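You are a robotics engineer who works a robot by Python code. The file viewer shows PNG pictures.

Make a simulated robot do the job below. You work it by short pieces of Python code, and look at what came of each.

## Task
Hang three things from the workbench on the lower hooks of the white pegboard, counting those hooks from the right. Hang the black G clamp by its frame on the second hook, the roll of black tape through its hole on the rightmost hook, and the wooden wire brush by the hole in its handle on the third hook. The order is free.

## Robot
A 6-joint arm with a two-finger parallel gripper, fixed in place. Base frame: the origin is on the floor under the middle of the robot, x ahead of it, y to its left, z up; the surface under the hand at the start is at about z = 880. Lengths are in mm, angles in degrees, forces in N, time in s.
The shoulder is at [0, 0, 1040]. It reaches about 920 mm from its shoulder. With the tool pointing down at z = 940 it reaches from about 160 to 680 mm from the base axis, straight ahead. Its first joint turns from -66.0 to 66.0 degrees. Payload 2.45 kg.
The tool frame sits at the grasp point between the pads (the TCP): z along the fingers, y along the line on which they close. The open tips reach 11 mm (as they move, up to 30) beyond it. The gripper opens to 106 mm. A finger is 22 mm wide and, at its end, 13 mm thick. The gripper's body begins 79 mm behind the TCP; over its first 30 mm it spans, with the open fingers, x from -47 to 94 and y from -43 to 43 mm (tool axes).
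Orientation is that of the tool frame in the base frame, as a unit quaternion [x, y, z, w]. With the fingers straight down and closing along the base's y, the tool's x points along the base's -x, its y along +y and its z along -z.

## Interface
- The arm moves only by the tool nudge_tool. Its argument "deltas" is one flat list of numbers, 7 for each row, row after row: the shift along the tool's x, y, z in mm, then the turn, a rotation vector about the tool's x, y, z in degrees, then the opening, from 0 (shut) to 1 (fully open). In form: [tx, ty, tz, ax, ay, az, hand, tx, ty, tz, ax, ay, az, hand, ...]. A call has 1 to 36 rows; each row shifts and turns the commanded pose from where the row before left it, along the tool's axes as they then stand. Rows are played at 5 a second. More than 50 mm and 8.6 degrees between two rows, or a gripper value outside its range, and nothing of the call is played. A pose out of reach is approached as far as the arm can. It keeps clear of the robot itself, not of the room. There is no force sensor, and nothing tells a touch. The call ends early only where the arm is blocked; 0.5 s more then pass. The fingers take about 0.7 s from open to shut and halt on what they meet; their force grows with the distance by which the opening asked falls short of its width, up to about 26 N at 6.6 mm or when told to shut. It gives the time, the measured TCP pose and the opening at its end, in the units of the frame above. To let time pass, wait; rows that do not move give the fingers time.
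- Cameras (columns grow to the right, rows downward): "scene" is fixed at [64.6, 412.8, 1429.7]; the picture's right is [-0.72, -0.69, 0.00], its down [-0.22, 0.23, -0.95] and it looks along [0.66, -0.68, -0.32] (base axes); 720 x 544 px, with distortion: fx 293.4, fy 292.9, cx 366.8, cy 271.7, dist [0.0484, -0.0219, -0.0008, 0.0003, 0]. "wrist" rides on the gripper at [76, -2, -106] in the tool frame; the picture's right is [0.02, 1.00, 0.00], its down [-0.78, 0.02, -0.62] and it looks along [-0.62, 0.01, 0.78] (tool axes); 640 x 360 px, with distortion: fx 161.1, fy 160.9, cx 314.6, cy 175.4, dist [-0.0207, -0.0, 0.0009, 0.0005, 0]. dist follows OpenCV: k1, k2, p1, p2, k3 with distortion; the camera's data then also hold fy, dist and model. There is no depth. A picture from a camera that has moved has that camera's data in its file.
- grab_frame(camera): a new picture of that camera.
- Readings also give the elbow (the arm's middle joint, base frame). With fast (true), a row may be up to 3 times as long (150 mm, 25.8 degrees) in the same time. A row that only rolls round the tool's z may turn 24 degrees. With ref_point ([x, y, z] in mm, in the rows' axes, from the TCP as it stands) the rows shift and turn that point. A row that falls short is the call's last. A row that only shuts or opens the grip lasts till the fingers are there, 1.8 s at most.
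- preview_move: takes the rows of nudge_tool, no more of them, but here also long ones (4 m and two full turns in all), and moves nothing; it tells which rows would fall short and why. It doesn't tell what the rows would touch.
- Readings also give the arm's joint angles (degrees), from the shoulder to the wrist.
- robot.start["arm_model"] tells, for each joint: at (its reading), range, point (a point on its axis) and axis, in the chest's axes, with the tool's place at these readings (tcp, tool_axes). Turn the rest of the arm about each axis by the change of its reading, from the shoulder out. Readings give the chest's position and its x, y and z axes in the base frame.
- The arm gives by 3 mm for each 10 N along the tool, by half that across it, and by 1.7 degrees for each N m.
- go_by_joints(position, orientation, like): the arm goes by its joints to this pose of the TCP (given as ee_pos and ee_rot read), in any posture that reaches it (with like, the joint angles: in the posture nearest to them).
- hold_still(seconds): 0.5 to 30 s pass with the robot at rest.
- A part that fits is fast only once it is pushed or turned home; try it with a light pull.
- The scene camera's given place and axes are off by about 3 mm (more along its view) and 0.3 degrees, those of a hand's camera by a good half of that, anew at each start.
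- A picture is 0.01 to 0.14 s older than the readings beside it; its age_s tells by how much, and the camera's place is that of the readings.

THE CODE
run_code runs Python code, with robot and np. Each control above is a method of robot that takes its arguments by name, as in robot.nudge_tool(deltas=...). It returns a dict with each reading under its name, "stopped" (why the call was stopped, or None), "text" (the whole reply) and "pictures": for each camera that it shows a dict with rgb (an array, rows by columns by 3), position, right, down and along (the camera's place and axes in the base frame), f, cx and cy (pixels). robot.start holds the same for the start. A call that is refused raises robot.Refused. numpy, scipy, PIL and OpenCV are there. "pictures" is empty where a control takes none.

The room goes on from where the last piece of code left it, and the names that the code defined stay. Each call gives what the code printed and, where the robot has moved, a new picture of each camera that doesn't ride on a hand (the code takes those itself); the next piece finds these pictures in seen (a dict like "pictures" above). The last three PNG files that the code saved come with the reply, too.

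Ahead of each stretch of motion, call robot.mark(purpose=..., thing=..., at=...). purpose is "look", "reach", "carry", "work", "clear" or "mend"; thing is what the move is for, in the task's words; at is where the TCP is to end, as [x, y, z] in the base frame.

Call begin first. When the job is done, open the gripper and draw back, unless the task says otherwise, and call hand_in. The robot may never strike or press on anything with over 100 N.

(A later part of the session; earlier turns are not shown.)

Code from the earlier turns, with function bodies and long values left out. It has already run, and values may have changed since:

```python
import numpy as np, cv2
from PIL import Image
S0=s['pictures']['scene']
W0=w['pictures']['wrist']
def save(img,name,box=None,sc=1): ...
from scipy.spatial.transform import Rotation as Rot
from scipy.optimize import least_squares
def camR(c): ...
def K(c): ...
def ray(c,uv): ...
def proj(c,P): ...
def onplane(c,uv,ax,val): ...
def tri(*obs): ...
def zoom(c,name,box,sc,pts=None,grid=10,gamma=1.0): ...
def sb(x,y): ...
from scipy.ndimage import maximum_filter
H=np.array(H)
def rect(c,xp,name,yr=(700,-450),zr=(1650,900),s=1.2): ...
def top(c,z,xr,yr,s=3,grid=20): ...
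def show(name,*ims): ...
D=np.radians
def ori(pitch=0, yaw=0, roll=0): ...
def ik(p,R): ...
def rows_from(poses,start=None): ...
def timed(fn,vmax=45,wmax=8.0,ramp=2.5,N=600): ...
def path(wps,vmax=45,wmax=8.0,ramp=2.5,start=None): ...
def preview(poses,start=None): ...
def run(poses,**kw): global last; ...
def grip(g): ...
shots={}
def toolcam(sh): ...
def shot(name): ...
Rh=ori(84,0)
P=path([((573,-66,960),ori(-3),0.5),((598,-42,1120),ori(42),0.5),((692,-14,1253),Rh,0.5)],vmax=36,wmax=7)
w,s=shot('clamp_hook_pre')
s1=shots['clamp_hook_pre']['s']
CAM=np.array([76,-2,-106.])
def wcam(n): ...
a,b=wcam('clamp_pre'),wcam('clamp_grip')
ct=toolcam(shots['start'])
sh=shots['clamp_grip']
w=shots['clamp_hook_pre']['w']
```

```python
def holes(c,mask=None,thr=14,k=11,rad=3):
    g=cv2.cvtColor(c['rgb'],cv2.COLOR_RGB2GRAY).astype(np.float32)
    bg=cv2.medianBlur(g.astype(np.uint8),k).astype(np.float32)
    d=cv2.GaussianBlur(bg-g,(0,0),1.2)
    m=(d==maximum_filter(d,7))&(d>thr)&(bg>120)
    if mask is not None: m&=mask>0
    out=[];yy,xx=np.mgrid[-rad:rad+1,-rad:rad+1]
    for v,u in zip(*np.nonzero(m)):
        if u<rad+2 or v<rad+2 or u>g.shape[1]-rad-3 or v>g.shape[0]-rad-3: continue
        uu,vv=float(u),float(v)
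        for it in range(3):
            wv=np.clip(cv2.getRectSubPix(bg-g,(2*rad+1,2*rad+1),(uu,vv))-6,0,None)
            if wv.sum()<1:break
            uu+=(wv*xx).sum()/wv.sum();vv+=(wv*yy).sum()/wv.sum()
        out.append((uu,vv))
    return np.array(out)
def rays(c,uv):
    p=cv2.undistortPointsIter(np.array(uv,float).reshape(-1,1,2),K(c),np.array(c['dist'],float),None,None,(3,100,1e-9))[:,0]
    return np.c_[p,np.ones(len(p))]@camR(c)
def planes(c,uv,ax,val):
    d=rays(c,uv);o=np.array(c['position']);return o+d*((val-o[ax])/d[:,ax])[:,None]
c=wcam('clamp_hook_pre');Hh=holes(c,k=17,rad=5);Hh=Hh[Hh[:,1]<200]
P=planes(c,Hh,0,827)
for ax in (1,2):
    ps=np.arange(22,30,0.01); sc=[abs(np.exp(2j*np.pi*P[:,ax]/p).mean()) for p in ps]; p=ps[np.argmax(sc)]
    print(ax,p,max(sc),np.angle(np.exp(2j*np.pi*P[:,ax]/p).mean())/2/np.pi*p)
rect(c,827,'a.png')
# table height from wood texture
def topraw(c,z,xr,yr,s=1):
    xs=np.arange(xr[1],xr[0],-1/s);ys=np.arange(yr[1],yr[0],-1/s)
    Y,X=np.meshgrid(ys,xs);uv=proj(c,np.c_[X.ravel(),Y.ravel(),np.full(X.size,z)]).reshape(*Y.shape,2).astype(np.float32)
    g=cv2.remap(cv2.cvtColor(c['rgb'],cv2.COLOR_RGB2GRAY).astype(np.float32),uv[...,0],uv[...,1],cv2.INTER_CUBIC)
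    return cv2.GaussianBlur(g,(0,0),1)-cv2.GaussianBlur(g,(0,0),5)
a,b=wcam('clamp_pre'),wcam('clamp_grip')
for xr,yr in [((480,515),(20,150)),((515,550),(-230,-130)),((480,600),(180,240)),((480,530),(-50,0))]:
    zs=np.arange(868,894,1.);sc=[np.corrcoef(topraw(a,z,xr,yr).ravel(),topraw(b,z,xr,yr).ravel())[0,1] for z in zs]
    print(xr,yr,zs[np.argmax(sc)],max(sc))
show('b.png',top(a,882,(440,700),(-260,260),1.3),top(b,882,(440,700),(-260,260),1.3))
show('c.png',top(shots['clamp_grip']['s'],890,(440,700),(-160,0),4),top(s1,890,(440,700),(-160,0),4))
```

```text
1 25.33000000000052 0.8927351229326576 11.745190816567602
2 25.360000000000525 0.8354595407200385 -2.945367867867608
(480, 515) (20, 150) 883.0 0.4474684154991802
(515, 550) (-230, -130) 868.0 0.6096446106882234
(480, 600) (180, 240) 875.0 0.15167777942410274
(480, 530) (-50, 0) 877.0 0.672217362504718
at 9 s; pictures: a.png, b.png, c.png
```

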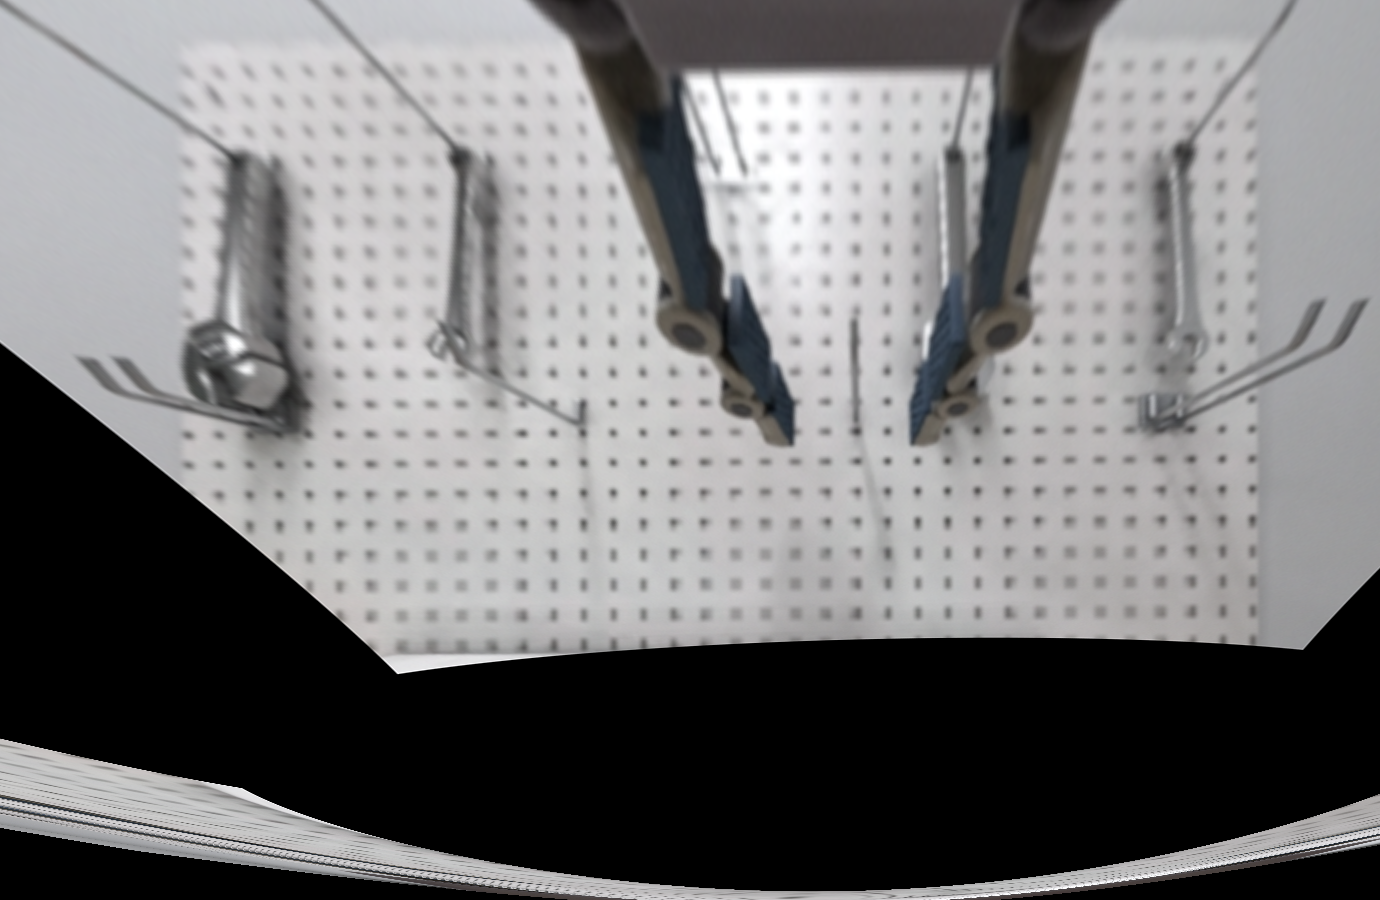

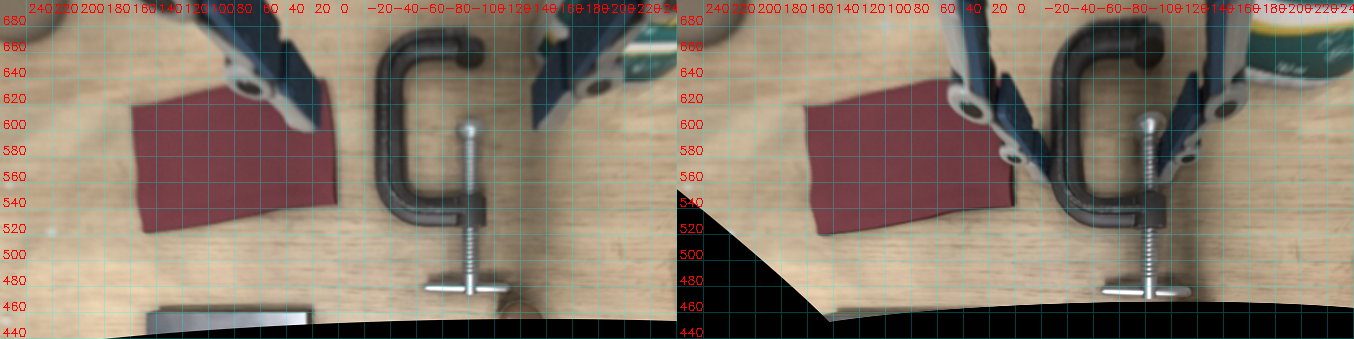

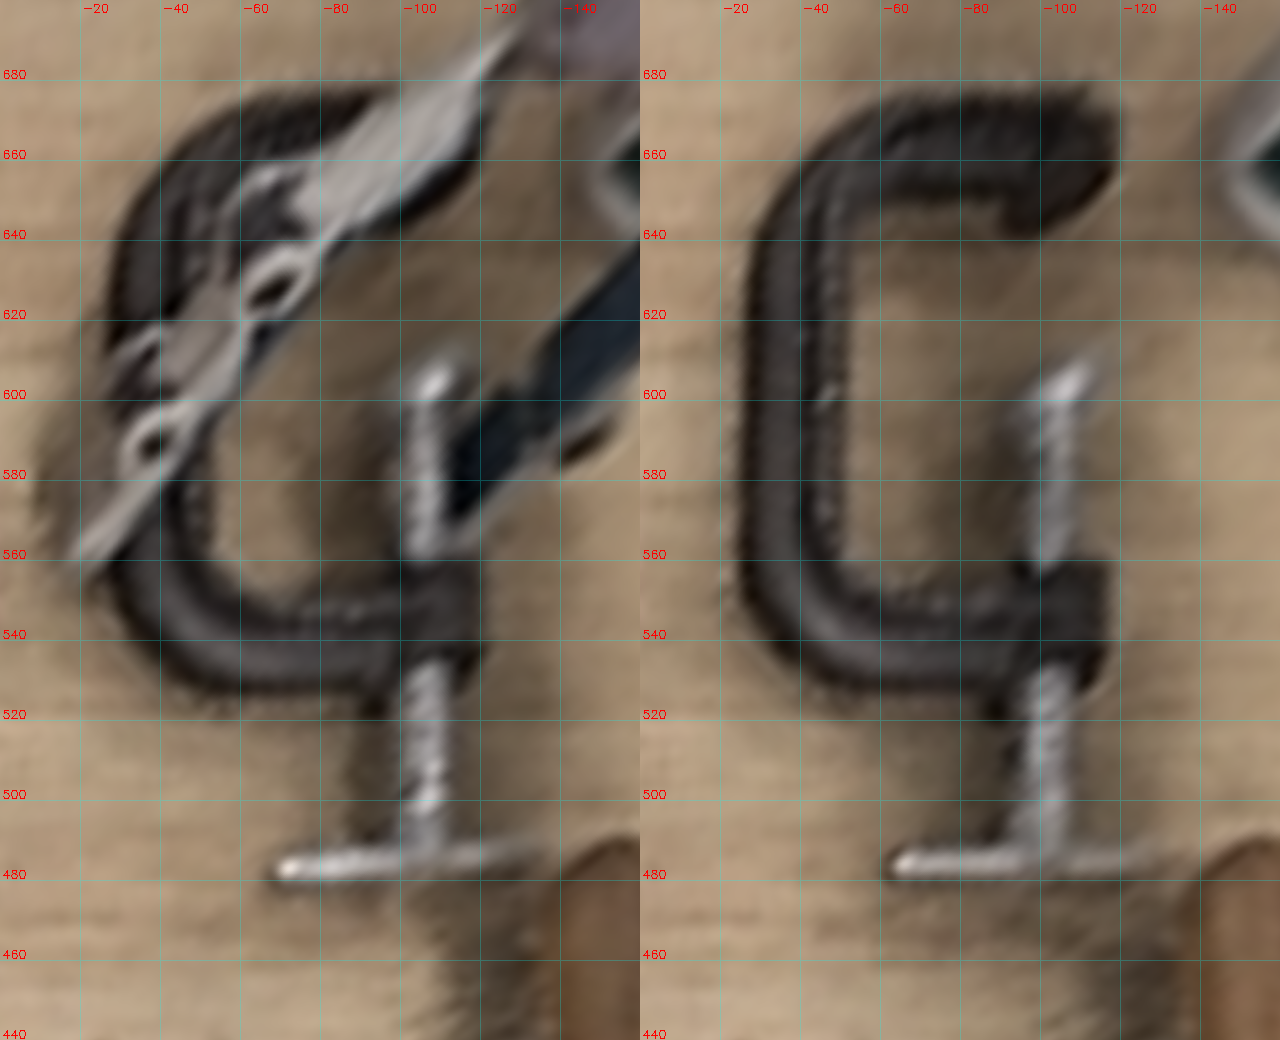

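```python
Rcam0=np.mean([camR(toolcam(shots[n])) for n in shots],axis=0);u_,_,vt_=np.linalg.svd(Rcam0);Rcam0=u_@vt_
def mk(c,pos,R):
    d=dict(c);d['position']=np.array(pos,float);d['right'],d['down'],d['along']=R;return d
cal=dict(s=np.zeros(6),w=np.zeros(6),b=np.array([827.,-13.2,1292.5,0.]),t=881.,sh={})
def scam(n='start',cal_=None):
    k=cal_ or cal;return mk(shots[n]['s'],S0['position']+k['s'][:3],camR(S0)@Rot.from_rotvec(D(k['s'][3:])).as_matrix().T)
def tcam(n='start',cal_=None):
    k=cal_ or cal;return mk(shots[n]['w'],CAM+k['w'][:3],Rcam0@Rot.from_rotvec(D(k['w'][3:])).as_matrix().T)
def tpose(n,cal_=None):
    k=cal_ or cal;sh=shots[n];e=k['sh'].get(n,np.zeros(6));return sh['cp']+e[:3],Rot.from_rotvec(D(e[3:]))*sh['cR']
def wcam(n,cal_=None):
    t=tcam(n,cal_);p,R=tpose(n,cal_);return mk(t,p+R.apply(t['position']),camR(t)@R.as_matrix().T)
def cam(key,cal_=None): return scam('start',cal_) if key=='S' else wcam(key,cal_)
def bpt(ij,b): 
    y=b[1]+25.4*ij[:,0];return np.c_[b[0]+np.tan(D(b[3]))*y,y,b[2]+25.4*ij[:,1]]
BO={}
def addboard(key,uv,tol=7):
    P=planes(cam(key),uv,0,cal['b'][0]);f=(P[:,1:]-cal['b'][1:3])/25.4
    ok=(P[:,1]>-350)&(P[:,1]<550)&(P[:,2]>985)&(P[:,2]<1600)&~((P[:,2]<1125)&(P[:,2]>1010)&(P[:,1]<380)&(P[:,1]>-270))
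    off=np.angle(np.exp(2j*np.pi*f[ok]).mean(0))/2/np.pi
    ij=np.round(f-off);ok&=np.linalg.norm(f-off-ij,axis=1)*25.4<tol
    BO[key]=(uv[ok],ij[ok]);print(key,ok.sum(),'offset',off*25.4)
addboard('S',H,4);addboard('clamp_hook_pre',Hh,4)
h=holes(shots['clamp_pre']['w'],k=13,rad=4);addboard('clamp_pre',h[(h[:,1]>300)&(h[:,0]>470)],5)
h=holes(W0,k=7,rad=2,thr=7);addboard('start',h[(h[:,1]>216)&((h[:,0]>440)&(h[:,1]>255)|((h[:,1]<253)&(h[:,0]>252)&(h[:,0]<395)))],6)
# table matches by local correlation
def match(k1,k2,pts,z=881,r=16,sr=12,s=1.5,minc=0.6):
    out=[];c1,c2=cam(k1),cam(k2)
    for x,y in pts:
        A=topraw(c1,z,(x-r,x+r),(y-r,y+r),s);B=topraw(c2,z,(x-r-sr,x+r+sr),(y-r-sr,y+r+sr),s)
        M=cv2.matchTemplate(B,A,cv2.TM_CCOEFF_NORMED);i,j=np.unravel_index(M.argmax(),M.shape)
        if M.max()<minc or i in(0,M.shape[0]-1) or j in(0,M.shape[1]-1):continue
        sp=lambda a,b,c:(a-c)/(2*(a-2*b+c))
        ii=i+sp(*M[i-1:i+2,j]);jj=j+sp(*M[i,j-1:j+2])
        q=(x+sr-ii/s,y+sr-jj/s)
        out.append(((x,y),proj(c1,[x,y,z]),proj(c2,[q[0],q[1],z]),M.max(),np.array(q)-[x,y]))
    return out
pts=[(543,2),(521,147),(616,158),(636,10),(307,-318),(522,222),(590,255),(680,105)]
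for k1,k2 in [('S','clamp_pre'),('clamp_pre','clamp_grip'),('S','start')]:
    for m in match(k1,k2,pts,z=882): print(k1,k2,m[0],m[3].round(2),m[4])
show('a.png',top(scam(),881,(140,830),(-620,500),1.2,grid=50))
```

```text
S 594 offset [0.09 0.88]
clamp_hook_pre 301 offset [-1.68 -1.82]
clamp_pre 7 offset [4.06 0.76]
start 74 offset [ 1.47 -4.61]
S clamp_pre (543, 2) 0.82 [-0.7   1.83]
S clamp_pre (521, 147) 0.86 [-0.85  1.32]
S clamp_pre (616, 158) 0.88 [-4.13  1.93]
S clamp_pre (522, 222) 0.94 [-0.08 -5.66]
S clamp_pre (590, 255) 0.9 [-1.57 -6.18]
clamp_pre clamp_grip (543, 2) 0.95 [-1.86 -0.17]
clamp_pre clamp_grip (521, 147) 0.96 [-1.89  2.41]
clamp_pre clamp_grip (616, 158) 0.93 [-0.53  3.28]
clamp_pre clamp_grip (636, 10) 0.61 [ 5.96 -4.77]
clamp_pre clamp_grip (590, 255) 0.86 [-1.98 -0.48]
S start (636, 10) 0.62 [-10.56   0.83]
S start (307, -318) 0.68 [-1.29 -4.51]
at 9 s; pictures: a.png
```

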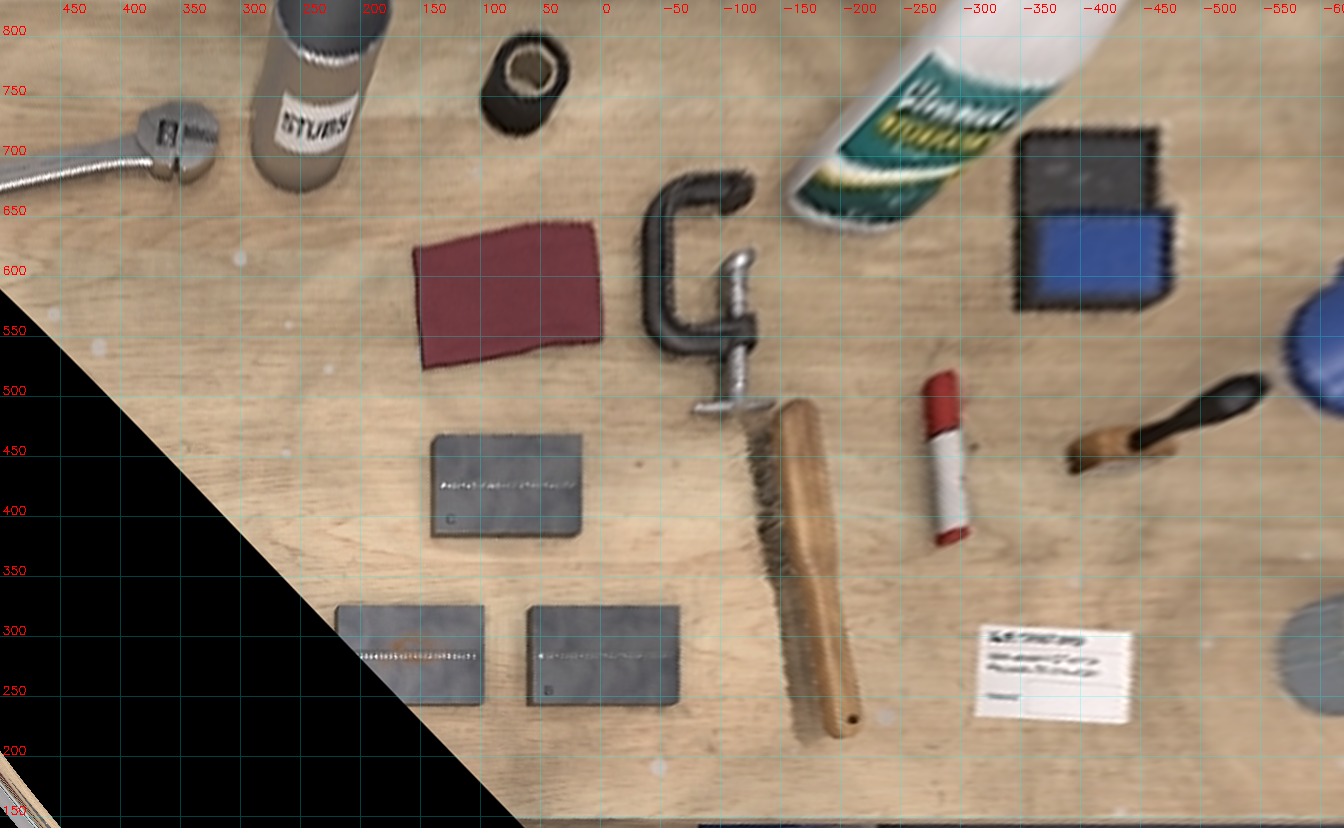

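```python
def spot(c,uv,r=5):
    im=c['rgb'].astype(np.float32);f=im[...,2]/(im[...,0]+1)
    u,v=uv
    f=cv2.GaussianBlur(f,(0,0),0.7)
    ui,vi=int(round(u)),int(round(v));pa=f[vi-r:vi+r+1,ui-r:ui+r+1];i,j=np.unravel_index(pa.argmax(),pa.shape);u,v=float(ui-r+j),float(vi-r+i)
    yy,xx=np.mgrid[-r:r+1,-r:r+1]
    for it in range(4):
        p=cv2.getRectSubPix(f,(2*r+1,2*r+1),(u,v));wv=np.clip(p-(np.percentile(p,30)+p.max())/2,0,None)
        u+=(wv*xx).sum()/wv.sum();v+=(wv*yy).sum()/wv.sum()
    return np.array([u,v])
TP=[]
sS=lambda x,y,r=5:('S',spot(S0,proj(scam(),[x,y,881]),r))
sW=lambda n,u,v,r=5:(n,spot(shots[n]['w'],(u,v),r))
TP.append((0,[sS(615,301),sW('clamp_pre',552,160.5),sW('clamp_grip',616,191.5,6)]))
TP.append((0,[sS(560,259,4),sW('clamp_pre',556,123.5),sW('clamp_grip',633,148.5,4)]))
TP.append((0,[sS(523,227,4),sW('clamp_pre',555,93)]))
TP.append((0,[sS(453,262,4),sW('clamp_pre',626,27)]))
TP.append((0,[sS(190,-48),sW('start',325.5,52.5)]))
TP.append((0,[sS(232,-237),sW('start',264,68)]))
TP.append((0,[sS(293,-505,4),sW('start',189,89,4)]))
TP.append((0,[('S',np.array(sb(1172,383))),('start',np.array((245,93.8)))]))
TP.append((None,[('S',np.array(sb(471,460))),('clamp_pre',np.array((375.5,104))),('clamp_grip',np.array((397.5,123.5))),('start',np.array((332,154.3)))]))
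TP.append((None,[('S',np.array(sb(258,660))),('clamp_pre',np.array((501,88.5))),('clamp_grip',np.array((578.5,104))),('start',np.array((367,150.5)))]))
TP.append((None,[('S',np.array(sb(124,551))),('clamp_pre',np.array((469,161))),('clamp_grip',np.array((515,196))),('start',np.array((364.5,168.8)))]))
TP.append((None,[('S',np.array(sb(688,408))),('clamp_pre',np.array((286.7,33.3))),('start',np.array((309,142)))]))
TP.append((None,[('S',np.array(sb(1242,566))),('start',np.array((285.3,63.8)))]))
for t in TP: print(*tri(*[(cam(k),uv) for k,uv in t[1]]))
FT=[('start',(250.5,148.3),-53.05,11),('start',(383,150.3),53.05,11),('clamp_pre',(257.3,145.3),-48.8,None),('clamp_pre',(376,147.3),48.8,None),('clamp_hook_pre',(286,139.7),-26.85,None),('clamp_hook_pre',(346.7,140.7),26.85,None)]
def bundle():
    names=sorted({k for k in BO if k!='S'}|{k for t in TP for k,_ in t[1] if k!='S'})
    P0=np.array([tri(*[(cam(k),uv) for k,uv in t[1]])[0] for t in TP])
    x0=np.r_[cal['s'],cal['w'],cal['b'],cal['t'],np.zeros(6*len(names)),P0.ravel()]
    def un(x):
        k=dict(s=x[:6],w=x[6:12],b=x[12:16],t=x[16],sh={n:x[17+6*i:23+6*i] for i,n in enumerate(names)})
        return k,x[17+6*len(names):].reshape(-1,3)
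    def res(x,rep=False):
        k,P=un(x);cs={n:cam(n,k) for n in names+['S']}
        r=[k['s']/[3,3,3,.3,.3,.3],k['w']/[1.8,1.8,1.8,.2,.2,.2],[k['b'][3]/0.2]]
        for n in names:r.append(k['sh'][n]/[.5,.5,.5,.1,.1,.1])
        for n,(uv,ij) in BO.items():
            e=(proj(cs[n],bpt(ij,k['b']))-uv);r.append(e.ravel()/(0.5*max(1,np.sqrt(len(uv)/60))))
            if rep:print(n,len(uv),'rms',e.std(0),e.mean(0))
        for (h,obs),p in zip(TP,P):
            if h is not None:r.append([(p[2]-k['t']-h)/0.2])
            es=[proj(cs[n],p)-uv for n,uv in obs];r+= [e/0.5 for e in es]
            if rep:print(p,np.array(es).round(1).tolist())
        t=tcam('start',k)
        for n,uv,y,z in FT:
            q=onplane(t,uv,0,11);r.append([(q[1]-y)/0.8])
            if z is not None:r.append([(q[2]-z)/1.5])
            if rep:print('tip',q,y)
        return np.concatenate(r)
    so=least_squares(res,x0,loss='soft_l1',f_scale=1.5);k,P=un(so.x);res(so.x,True);cal.update(k)
    sd=np.sqrt(np.diag(np.linalg.inv(so.jac.T@so.jac)));print(k,'sd',sd[:17])
bundle()
```

```text
[613.01 299.68 879.69] [2.07 1.25 1.5 ]
[558.44 259.11 879.74] [1.81 1.1  1.5 ]
[522.6  225.66 879.61] [1.22 1.22]
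[452.73 261.13 879.4 ] [0.87 0.87]
[189.9  -51.05 878.26] [1.58 1.58]
[ 232.15 -241.15  878.56] [1.4 1.4]
[ 293.47 -507.52  879.55] [1.16 1.16]
[ 308.42 -318.25  880.57] [1.27 1.27]
[541.93   0.85 883.23] [2.3  1.78 0.74 3.72]
[519.3  147.22 883.5 ] [1.33 1.42 1.66 3.46]
[615.08 156.8  885.25] [2.63 0.81 1.13 4.4 ]
[480.42 -99.74 891.7 ] [1.47 0.54 1.83]
[ 218.04 -167.79  919.04] [0.96 0.96]
S 594 rms [0.34 0.23] [0.02 0.02]
clamp_hook_pre 301 rms [0.44 0.33] [0.03 0.02]
clamp_pre 7 rms [0.3  0.24] [-0.04  0.09]
start 74 rms [0.19 0.15] [0.02 0.04]
[614.46 297.74 880.16] [[0.1, 0.1], [-0.0, -0.1], [-0.0, 0.1]]
[559.8  257.34 880.15] [[0.1, 0.0], [0.0, -0.1], [-0.0, 0.1]]
[522.97 224.17 880.16] [[0.0, 0.1], [-0.0, 0.0]]
[453.24 259.81 880.16] [[-0.2, -0.1], [-0.1, -0.1]]
[191.37 -50.73 880.15] [[0.0, -0.1], [0.2, -0.1]]
[ 233.36 -240.62  880.15] [[0.0, -0.1], [0.1, -0.1]]
[ 294.53 -507.27  880.16] [[-0.1, 0.0], [-0.0, -0.0]]
[ 309.97 -319.18  880.16] [[-0.1, 0.1], [-0.1, -0.0]]
[543.32  -0.07 883.77] [[0.0, 0.2], [-0.6, -0.5], [0.2, 0.4], [0.4, 0.2]]
[521.35 146.34 885.03] [[-0.4, -0.9], [0.5, -0.3], [-0.4, -0.1], [0.4, 0.3]]
[617.47 156.01 886.29] [[-0.1, -0.3], [-0.3, 0.2], [0.2, -0.4], [0.4, 0.5]]
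[ 481.32 -100.82  892.94] [[-0.1, -0.0], [0.0, -0.0], [-0.2, -0.1]]
[ 219.4  -168.05  919.44] [[-0.2, -0.0], [-0.1, -0.3]]
tip [ 11.   -53.24   7.93] -53.05
tip [11.   53.76  8.06] 53.05
tip [ 11.   -49.2   13.09] -48.8
tip [11.   49.49 12.9 ] 48.8
tip [ 11.   -26.96  24.08] -26.85
tip [11.   26.69 24.08] 26.85
{'s': array([ 0.5 , -1.55, -1.6 , -0.06, -0.02, -0.02]), 'w': array([-0.81, -1.5 , -0.37, -0.13, -0.12,  0.15]), 'b': array([ 826.84,  -15.01, 1292.36,   -0.02]), 't': np.float64(880.1548231381776), 'sh': {'clamp_grip': array([ 0.47,  0.01, -0.36, -0.07, -0.02, -0.04]), 'clamp_hook_pre': array([-0.38,  0.06, -0.08,  0.04,  0.05,  0.04]), 'clamp_pre': array([-0.92, -0.51,  0.27,  0.06,  0.  , -0.01]), 'start': array([ 0.68,  0.46,  0.2 , -0.  , -0.05,  0.06])}} sd [0.91 1.19 1.18 0.03 0.08 0.09 0.41 0.4  0.65 0.07 0.09 0.07 0.62 0.61
 0.59 0.08 0.68]
at 9 s; pictures: none, as the robot has not moved
```

```python
S=scam();W=wcam('clamp_hook_pre')
# averaged scene picture of the board (several still frames)
Savg=dict(S);Savg['rgb']=np.mean([shots[n]['s']['rgb'] for n in ('start','clamp_pre','clamp_grip')],axis=0).astype(np.uint8)
z1=lambda c,box,sc,gamma=1:(zoom(c,'t.png',box,sc,grid=5,gamma=gamma),np.array(Image.open('t.png')))[1]
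show('a.png',z1(Savg,(178,215,205,242),18),z1(Savg,(271,205,298,232),18),z1(Savg,(338,197,372,224),18))
show('b.png',z1(W,(470,168,500,200),18),z1(W,(97,168,133,200),18))
for k,a,b in [('h3 tip',(196.3,225.3),(483.7,192.7)),('h3 bend',(196.6,233.5),(485.8,179.3)),('h3 root',(186.8,231.5),(449.5,154)),
 ('h2 tip',(292.8,214.5),(314,191.3)),('h2 root',(278.5,220),(314,152)),
 ('h1a tip',(361,207.5),(122.8,194)),('h1b tip',(365.8,207),(106.5,193.8)),('h1a bend',(360,212.5),(121,180.5)),('h1b bend',(364.7,212),(104.3,180.3))]:
    print(k,*tri((S,a),(W,b)))
```

```text
h3 tip [ 743.54  214.22 1320.15] [1.12 1.12]
h3 bend [ 750.91  214.12 1302.62] [0.42 0.42]
h3 root [ 820.49  212.6  1297.69] [0.22 0.22]
h2 tip [ 745.04  -15.38 1321.46] [0.86 0.86]
h2 root [ 819.82  -15.37 1298.89] [0.73 0.73]
h1a tip [ 735.36 -259.73 1321.28] [0.31 0.31]
h1b tip [ 735.03 -281.32 1321.1 ] [0.36 0.36]
h1a bend [ 742.43 -260.77 1305.29] [0.72 0.72]
h1b bend [ 741.98 -282.19 1304.91] [0.51 0.51]
at 9 s; pictures: a.png, t.png, b.png
```

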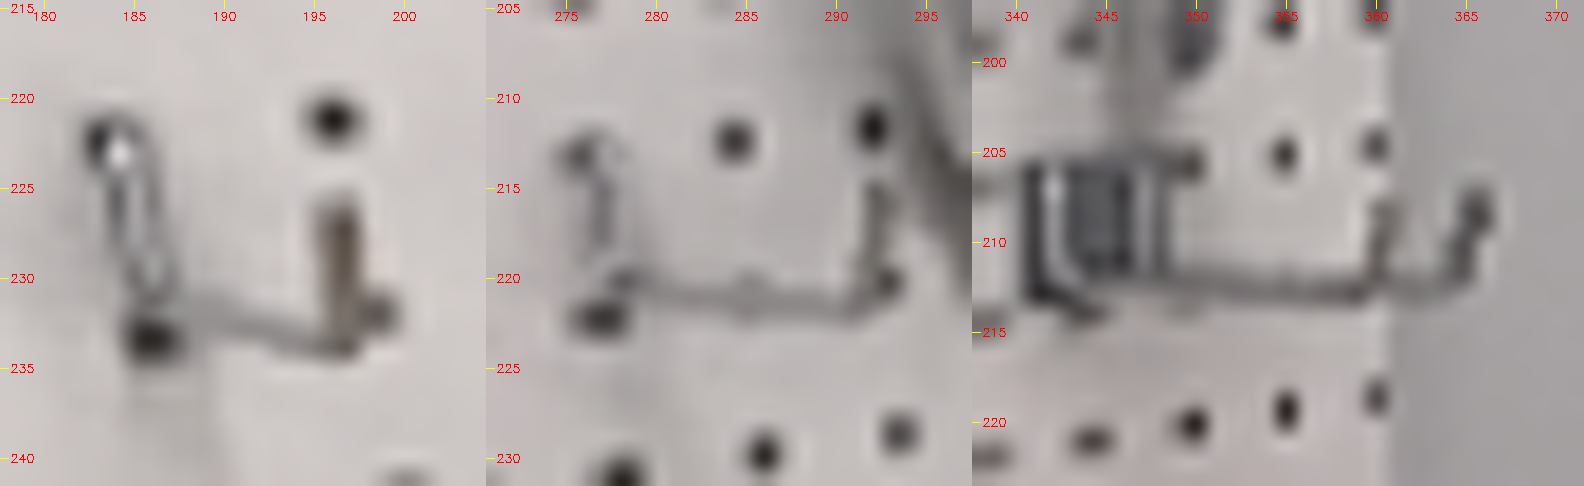

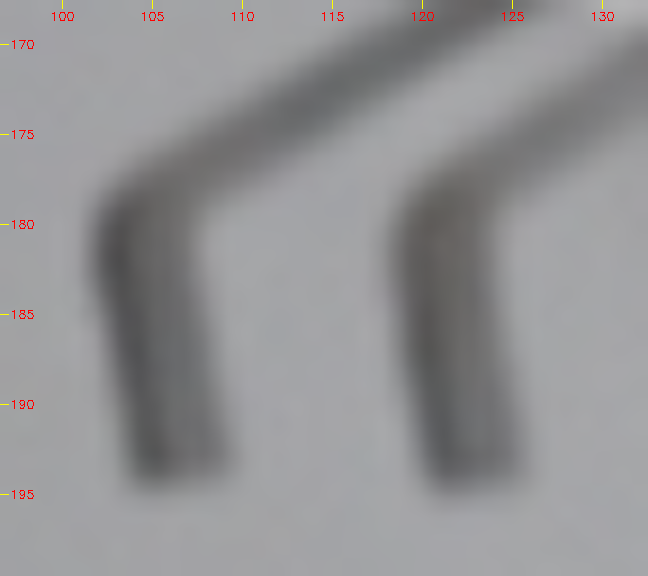

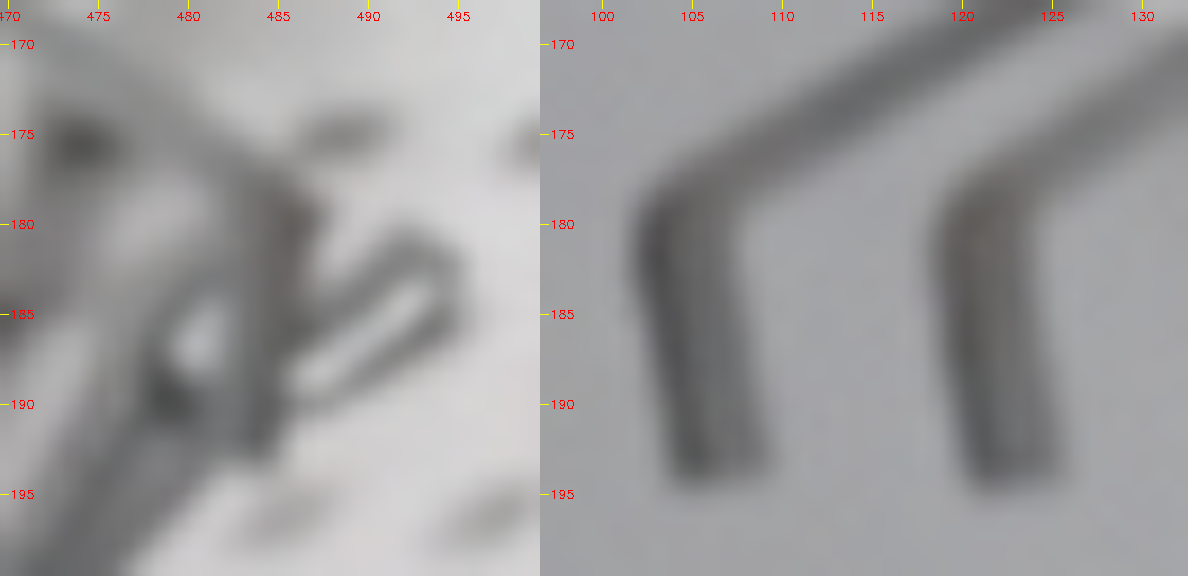

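```python
A=topraw(scam('clamp_grip'),891,(470,680),(-150,-10),2);B=topraw(scam('clamp_hook_pre'),891,(470,680),(-150,-10),2);A=topraw(scam('start'),891,(470,680),(-150,-10),2)
wm=np.eye(2,3,dtype=np.float32);cc,wm=cv2.findTransformECC(A,B,wm,cv2.MOTION_EUCLIDEAN,(3,100,1e-6),None,3)
def mv(x,y):
    q=wm@np.array([(-10-y)*2,(680-x)*2,1]);return np.array([680-q[1]/2,-10-q[0]/2])
print(cc,mv(571,-69),mv(480,-101),mv(650,-101))
d=mv(650,-101)-mv(480,-101);yawc=np.degrees(np.arctan2(d[1],d[0]));print(yawc)
cxy=mv(571.5,-69)
Rc=ori(-4,yawc);pg=np.array([cxy[0]+0.5,cxy[1],902.5])
robot.mark(purpose='mend',thing='black G clamp',at=pg.round().tolist())
P=path([((603,-42,1120),ori(38,yawc/2),0.85),(pg+[3,0,70],ori(-2,yawc),0.88),(pg,Rc,0.88)],vmax=42,wmax=8,ramp=3)
P+=[(pg,Rc,0.0)]
preview(P)
run(P)
w,s=shot('clamp_grip2')
zoom(w,'b.png',(230,90,410,240),7,gamma=0.7)
zoom(s,'c.png',(325,340,400,395),16,gamma=0.8)
```

```text
0.7637414809397146 [571.54 -66.35] [479.52 -95.28] [ 649.43 -100.97]
-1.9170289157030744
17 rows; max step 40.9 7.8
every row is in reach
time: 13.7
ee_pos: [572.2, -66.2, 904.0]
ee_rot: [0.017, 0.999, -0.001, -0.036]
width: 76.0
joint angles: [6.4, 47.4, 0.0, 115.0, -0.4, 94.0, -4.6]
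elbow: [225.9, -23.6, 1252.0]
joints allow a turn about the tool's z of: [170.0, -160.0]
chest position: [-0.7, -0.8, 1040.2]
chest axes: [[1.0, 0.0, 0.0], [0.0, 1.0, 0.0], [0.0, 0.0, 1.0]]
pos err [-0.34  0.16  1.5 ] rot err [-0.18, 0.13, -0.03]
at 14 s; pictures: scene, b.png, c.png
```

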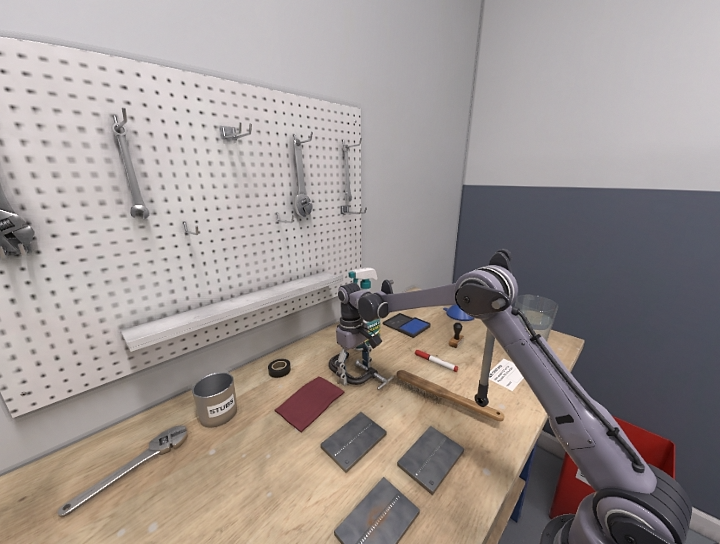

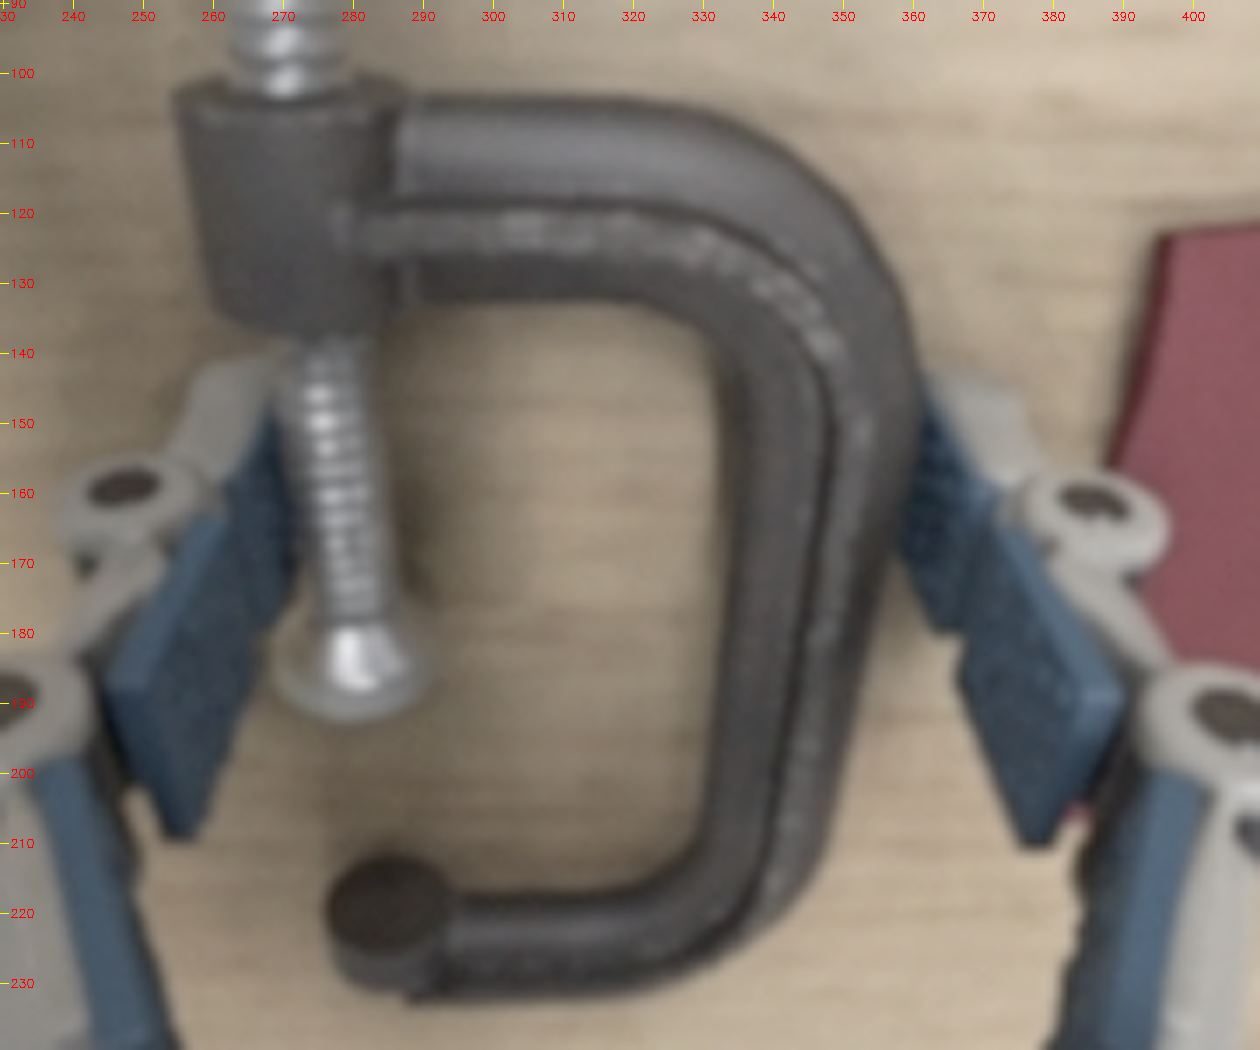

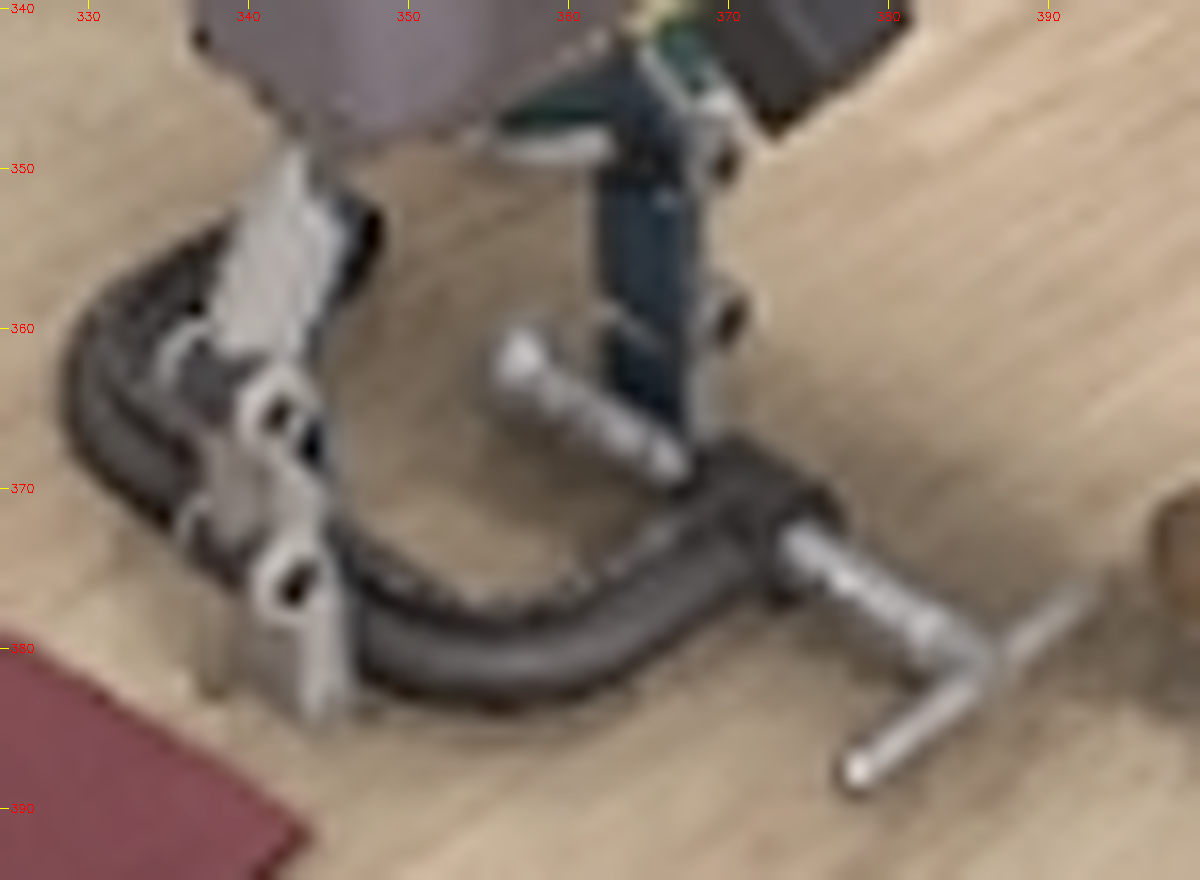

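```python
robot.mark(purpose='carry',thing='black G clamp',at=[772,-14,1226])
P=path([(pg+[0,0,22],Rc,0.0)],vmax=8,ramp=2)
run(P)
w,s=shot('clamp_lift')
save(w['rgb'],'a.png',sc=2)
zoom(w,'b.png',(230,90,410,240),7,gamma=0.7)
zoom(s,'c.png',(325,335,400,395),16,gamma=0.8)
```

```text
time: 14.9
ee_pos: [571.3, -66.6, 924.0]
ee_rot: [0.017, 0.999, 0.0, -0.037]
width: 76.0
joint angles: [6.4, 45.8, 0.0, 111.9, -0.3, 94.0, -4.6]
elbow: [221.3, -25.9, 1255.1]
joints allow a turn about the tool's z of: [170.0, -160.0]
chest position: [-0.6, -0.8, 1040.2]
chest axes: [[1.0, 0.0, -0.0001], [0.0, 1.0, 0.0], [0.0001, 0.0, 1.0]]
pos err [-1.24 -0.24 -0.5 ] rot err [-0.06, 0.24, -0.03]
at 15 s; pictures: scene, a.png, b.png, c.png
```

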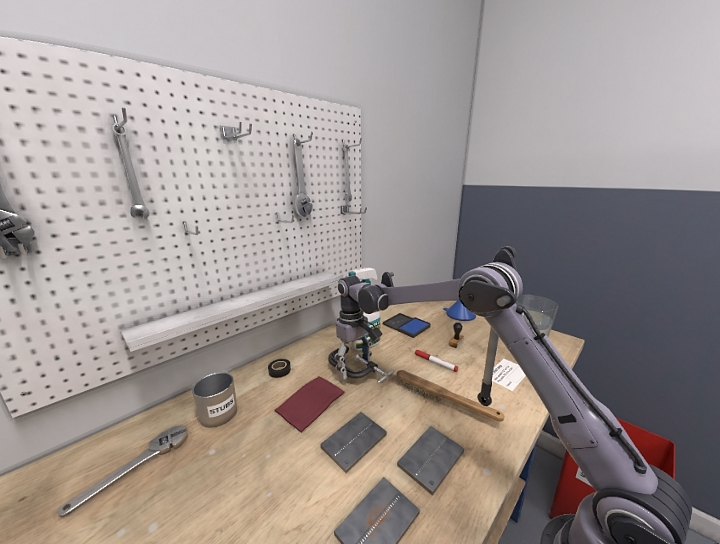

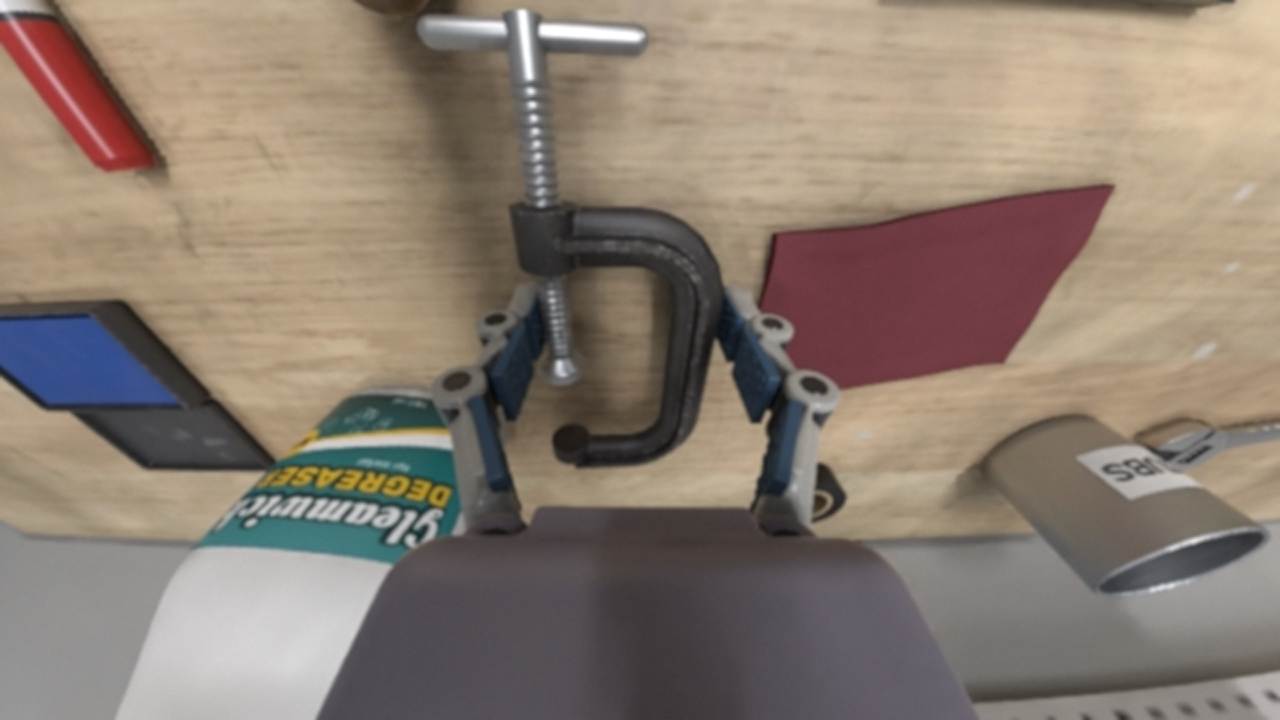

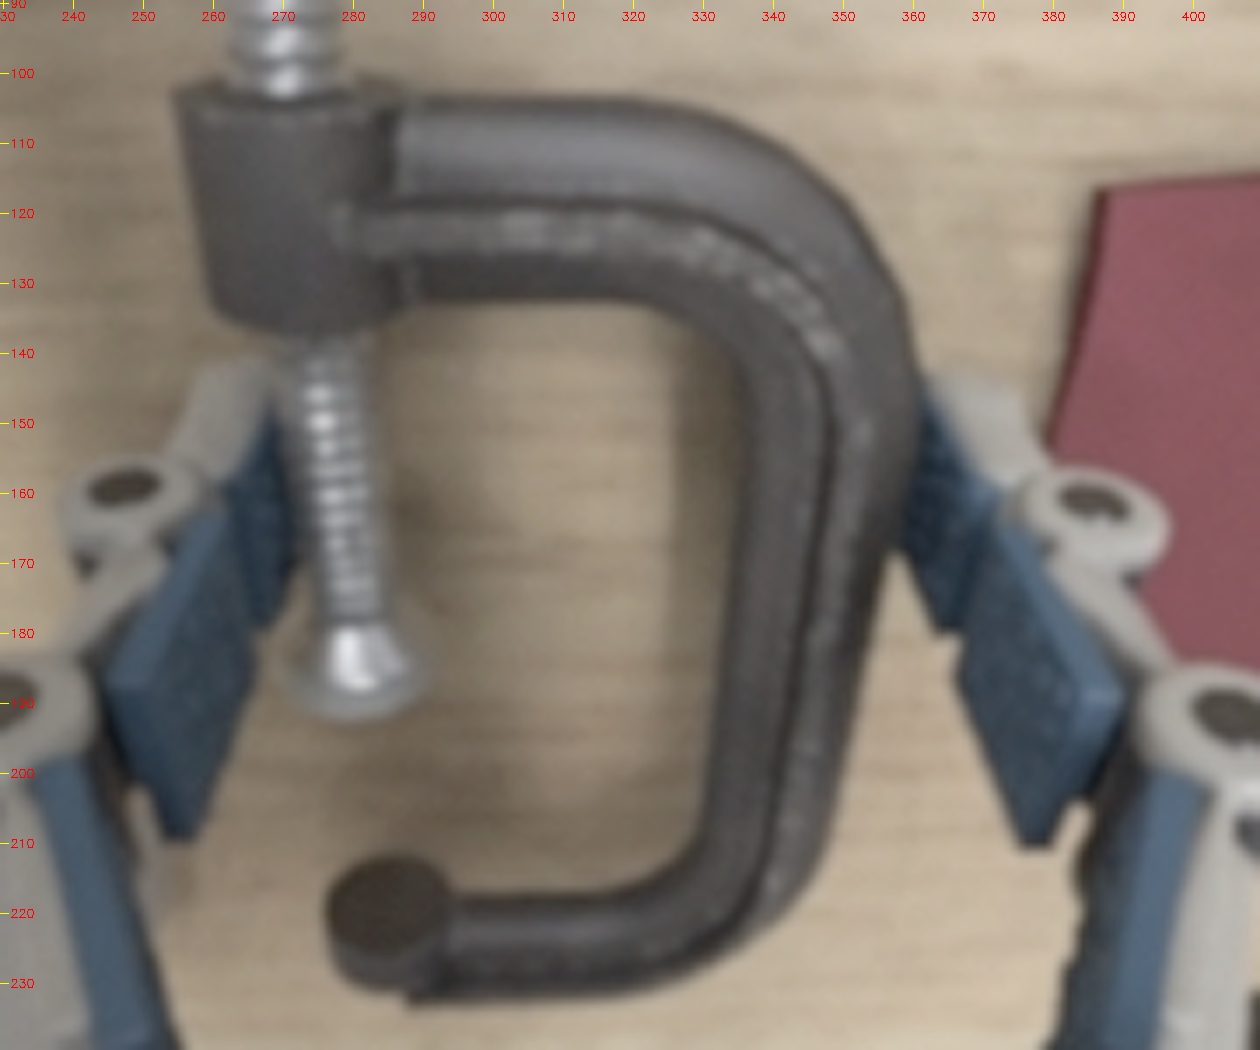

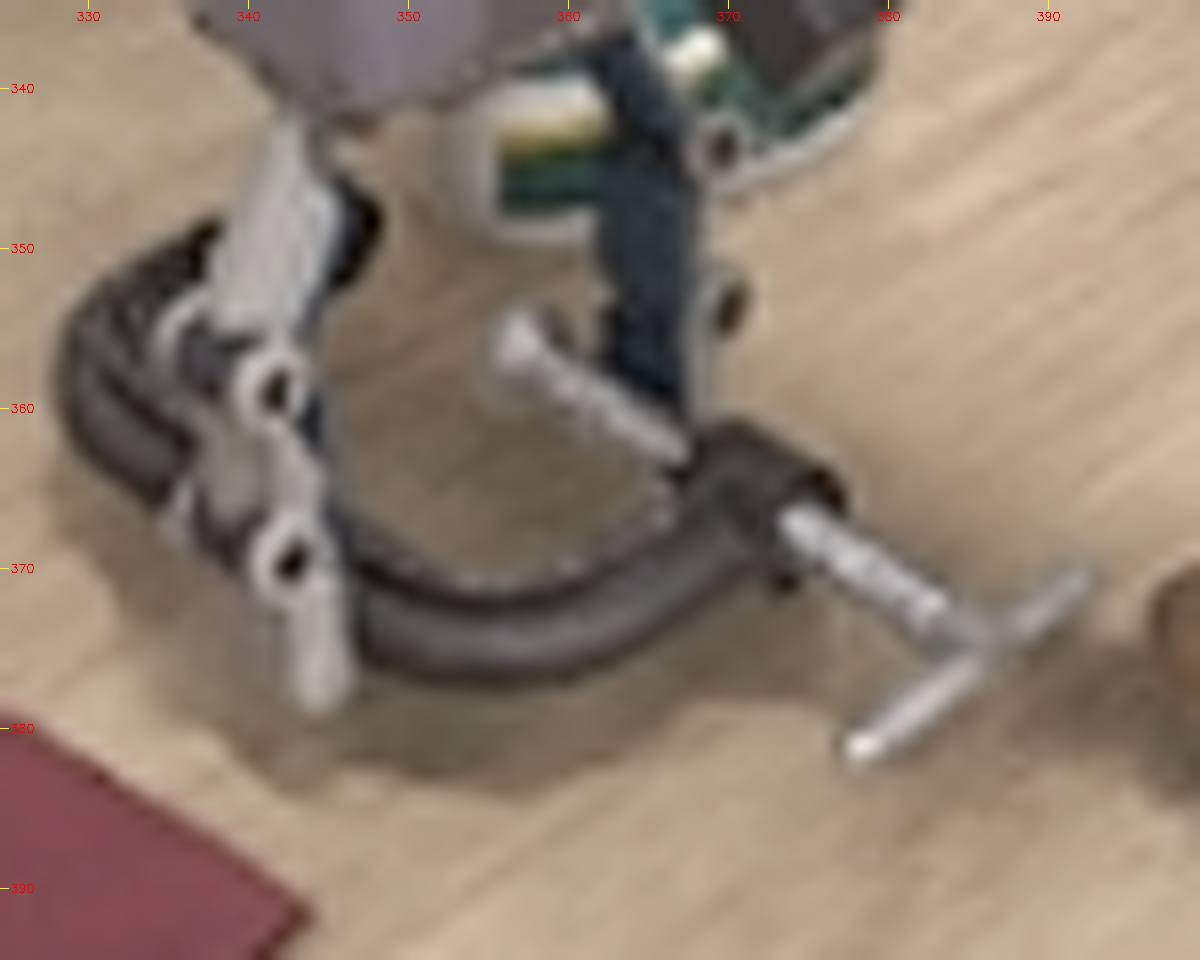

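```python
Rh=ori(85,0)
P=path([((575,-63,975),ori(8,yawc*0.8),0),((602,-42,1120),ori(50,yawc/3),0),((700,-13,1254),Rh,0)],vmax=27,wmax=5.5,ramp=4)
preview(P)
run(P)
w,s=shot('clamp_hook_pre2')
save(w['rgb'],'a.png',sc=2)
zoom(w,'b.png',(230,90,410,240),7,gamma=0.7)
zoom(s,'c.png',(230,170,400,310),7)
```

```text
21 rows; max step 26.2 5.3
every row is in reach
time: 19.5
ee_pos: [700.2, -13.8, 1255.4]
ee_rot: [-0.001, 0.737, -0.002, 0.676]
width: 76.0
joint angles: [1.6, 17.6, 0.0, 102.8, 18.2, 5.1, -18.5]
elbow: [93.8, -5.1, 1338.5]
joints allow a turn about the tool's z of: [200.0, -160.0]
chest position: [-0.6, -0.8, 1040.2]
chest axes: [[1.0, 0.0, -0.0001], [0.0, 1.0, 0.0], [0.0001, 0.0, 1.0]]
pos err [ 0.2 -0.8  1.4] rot err [-0.25, -0.06, -0.07]
at 19 s; pictures: scene, a.png, b.png, c.png
```

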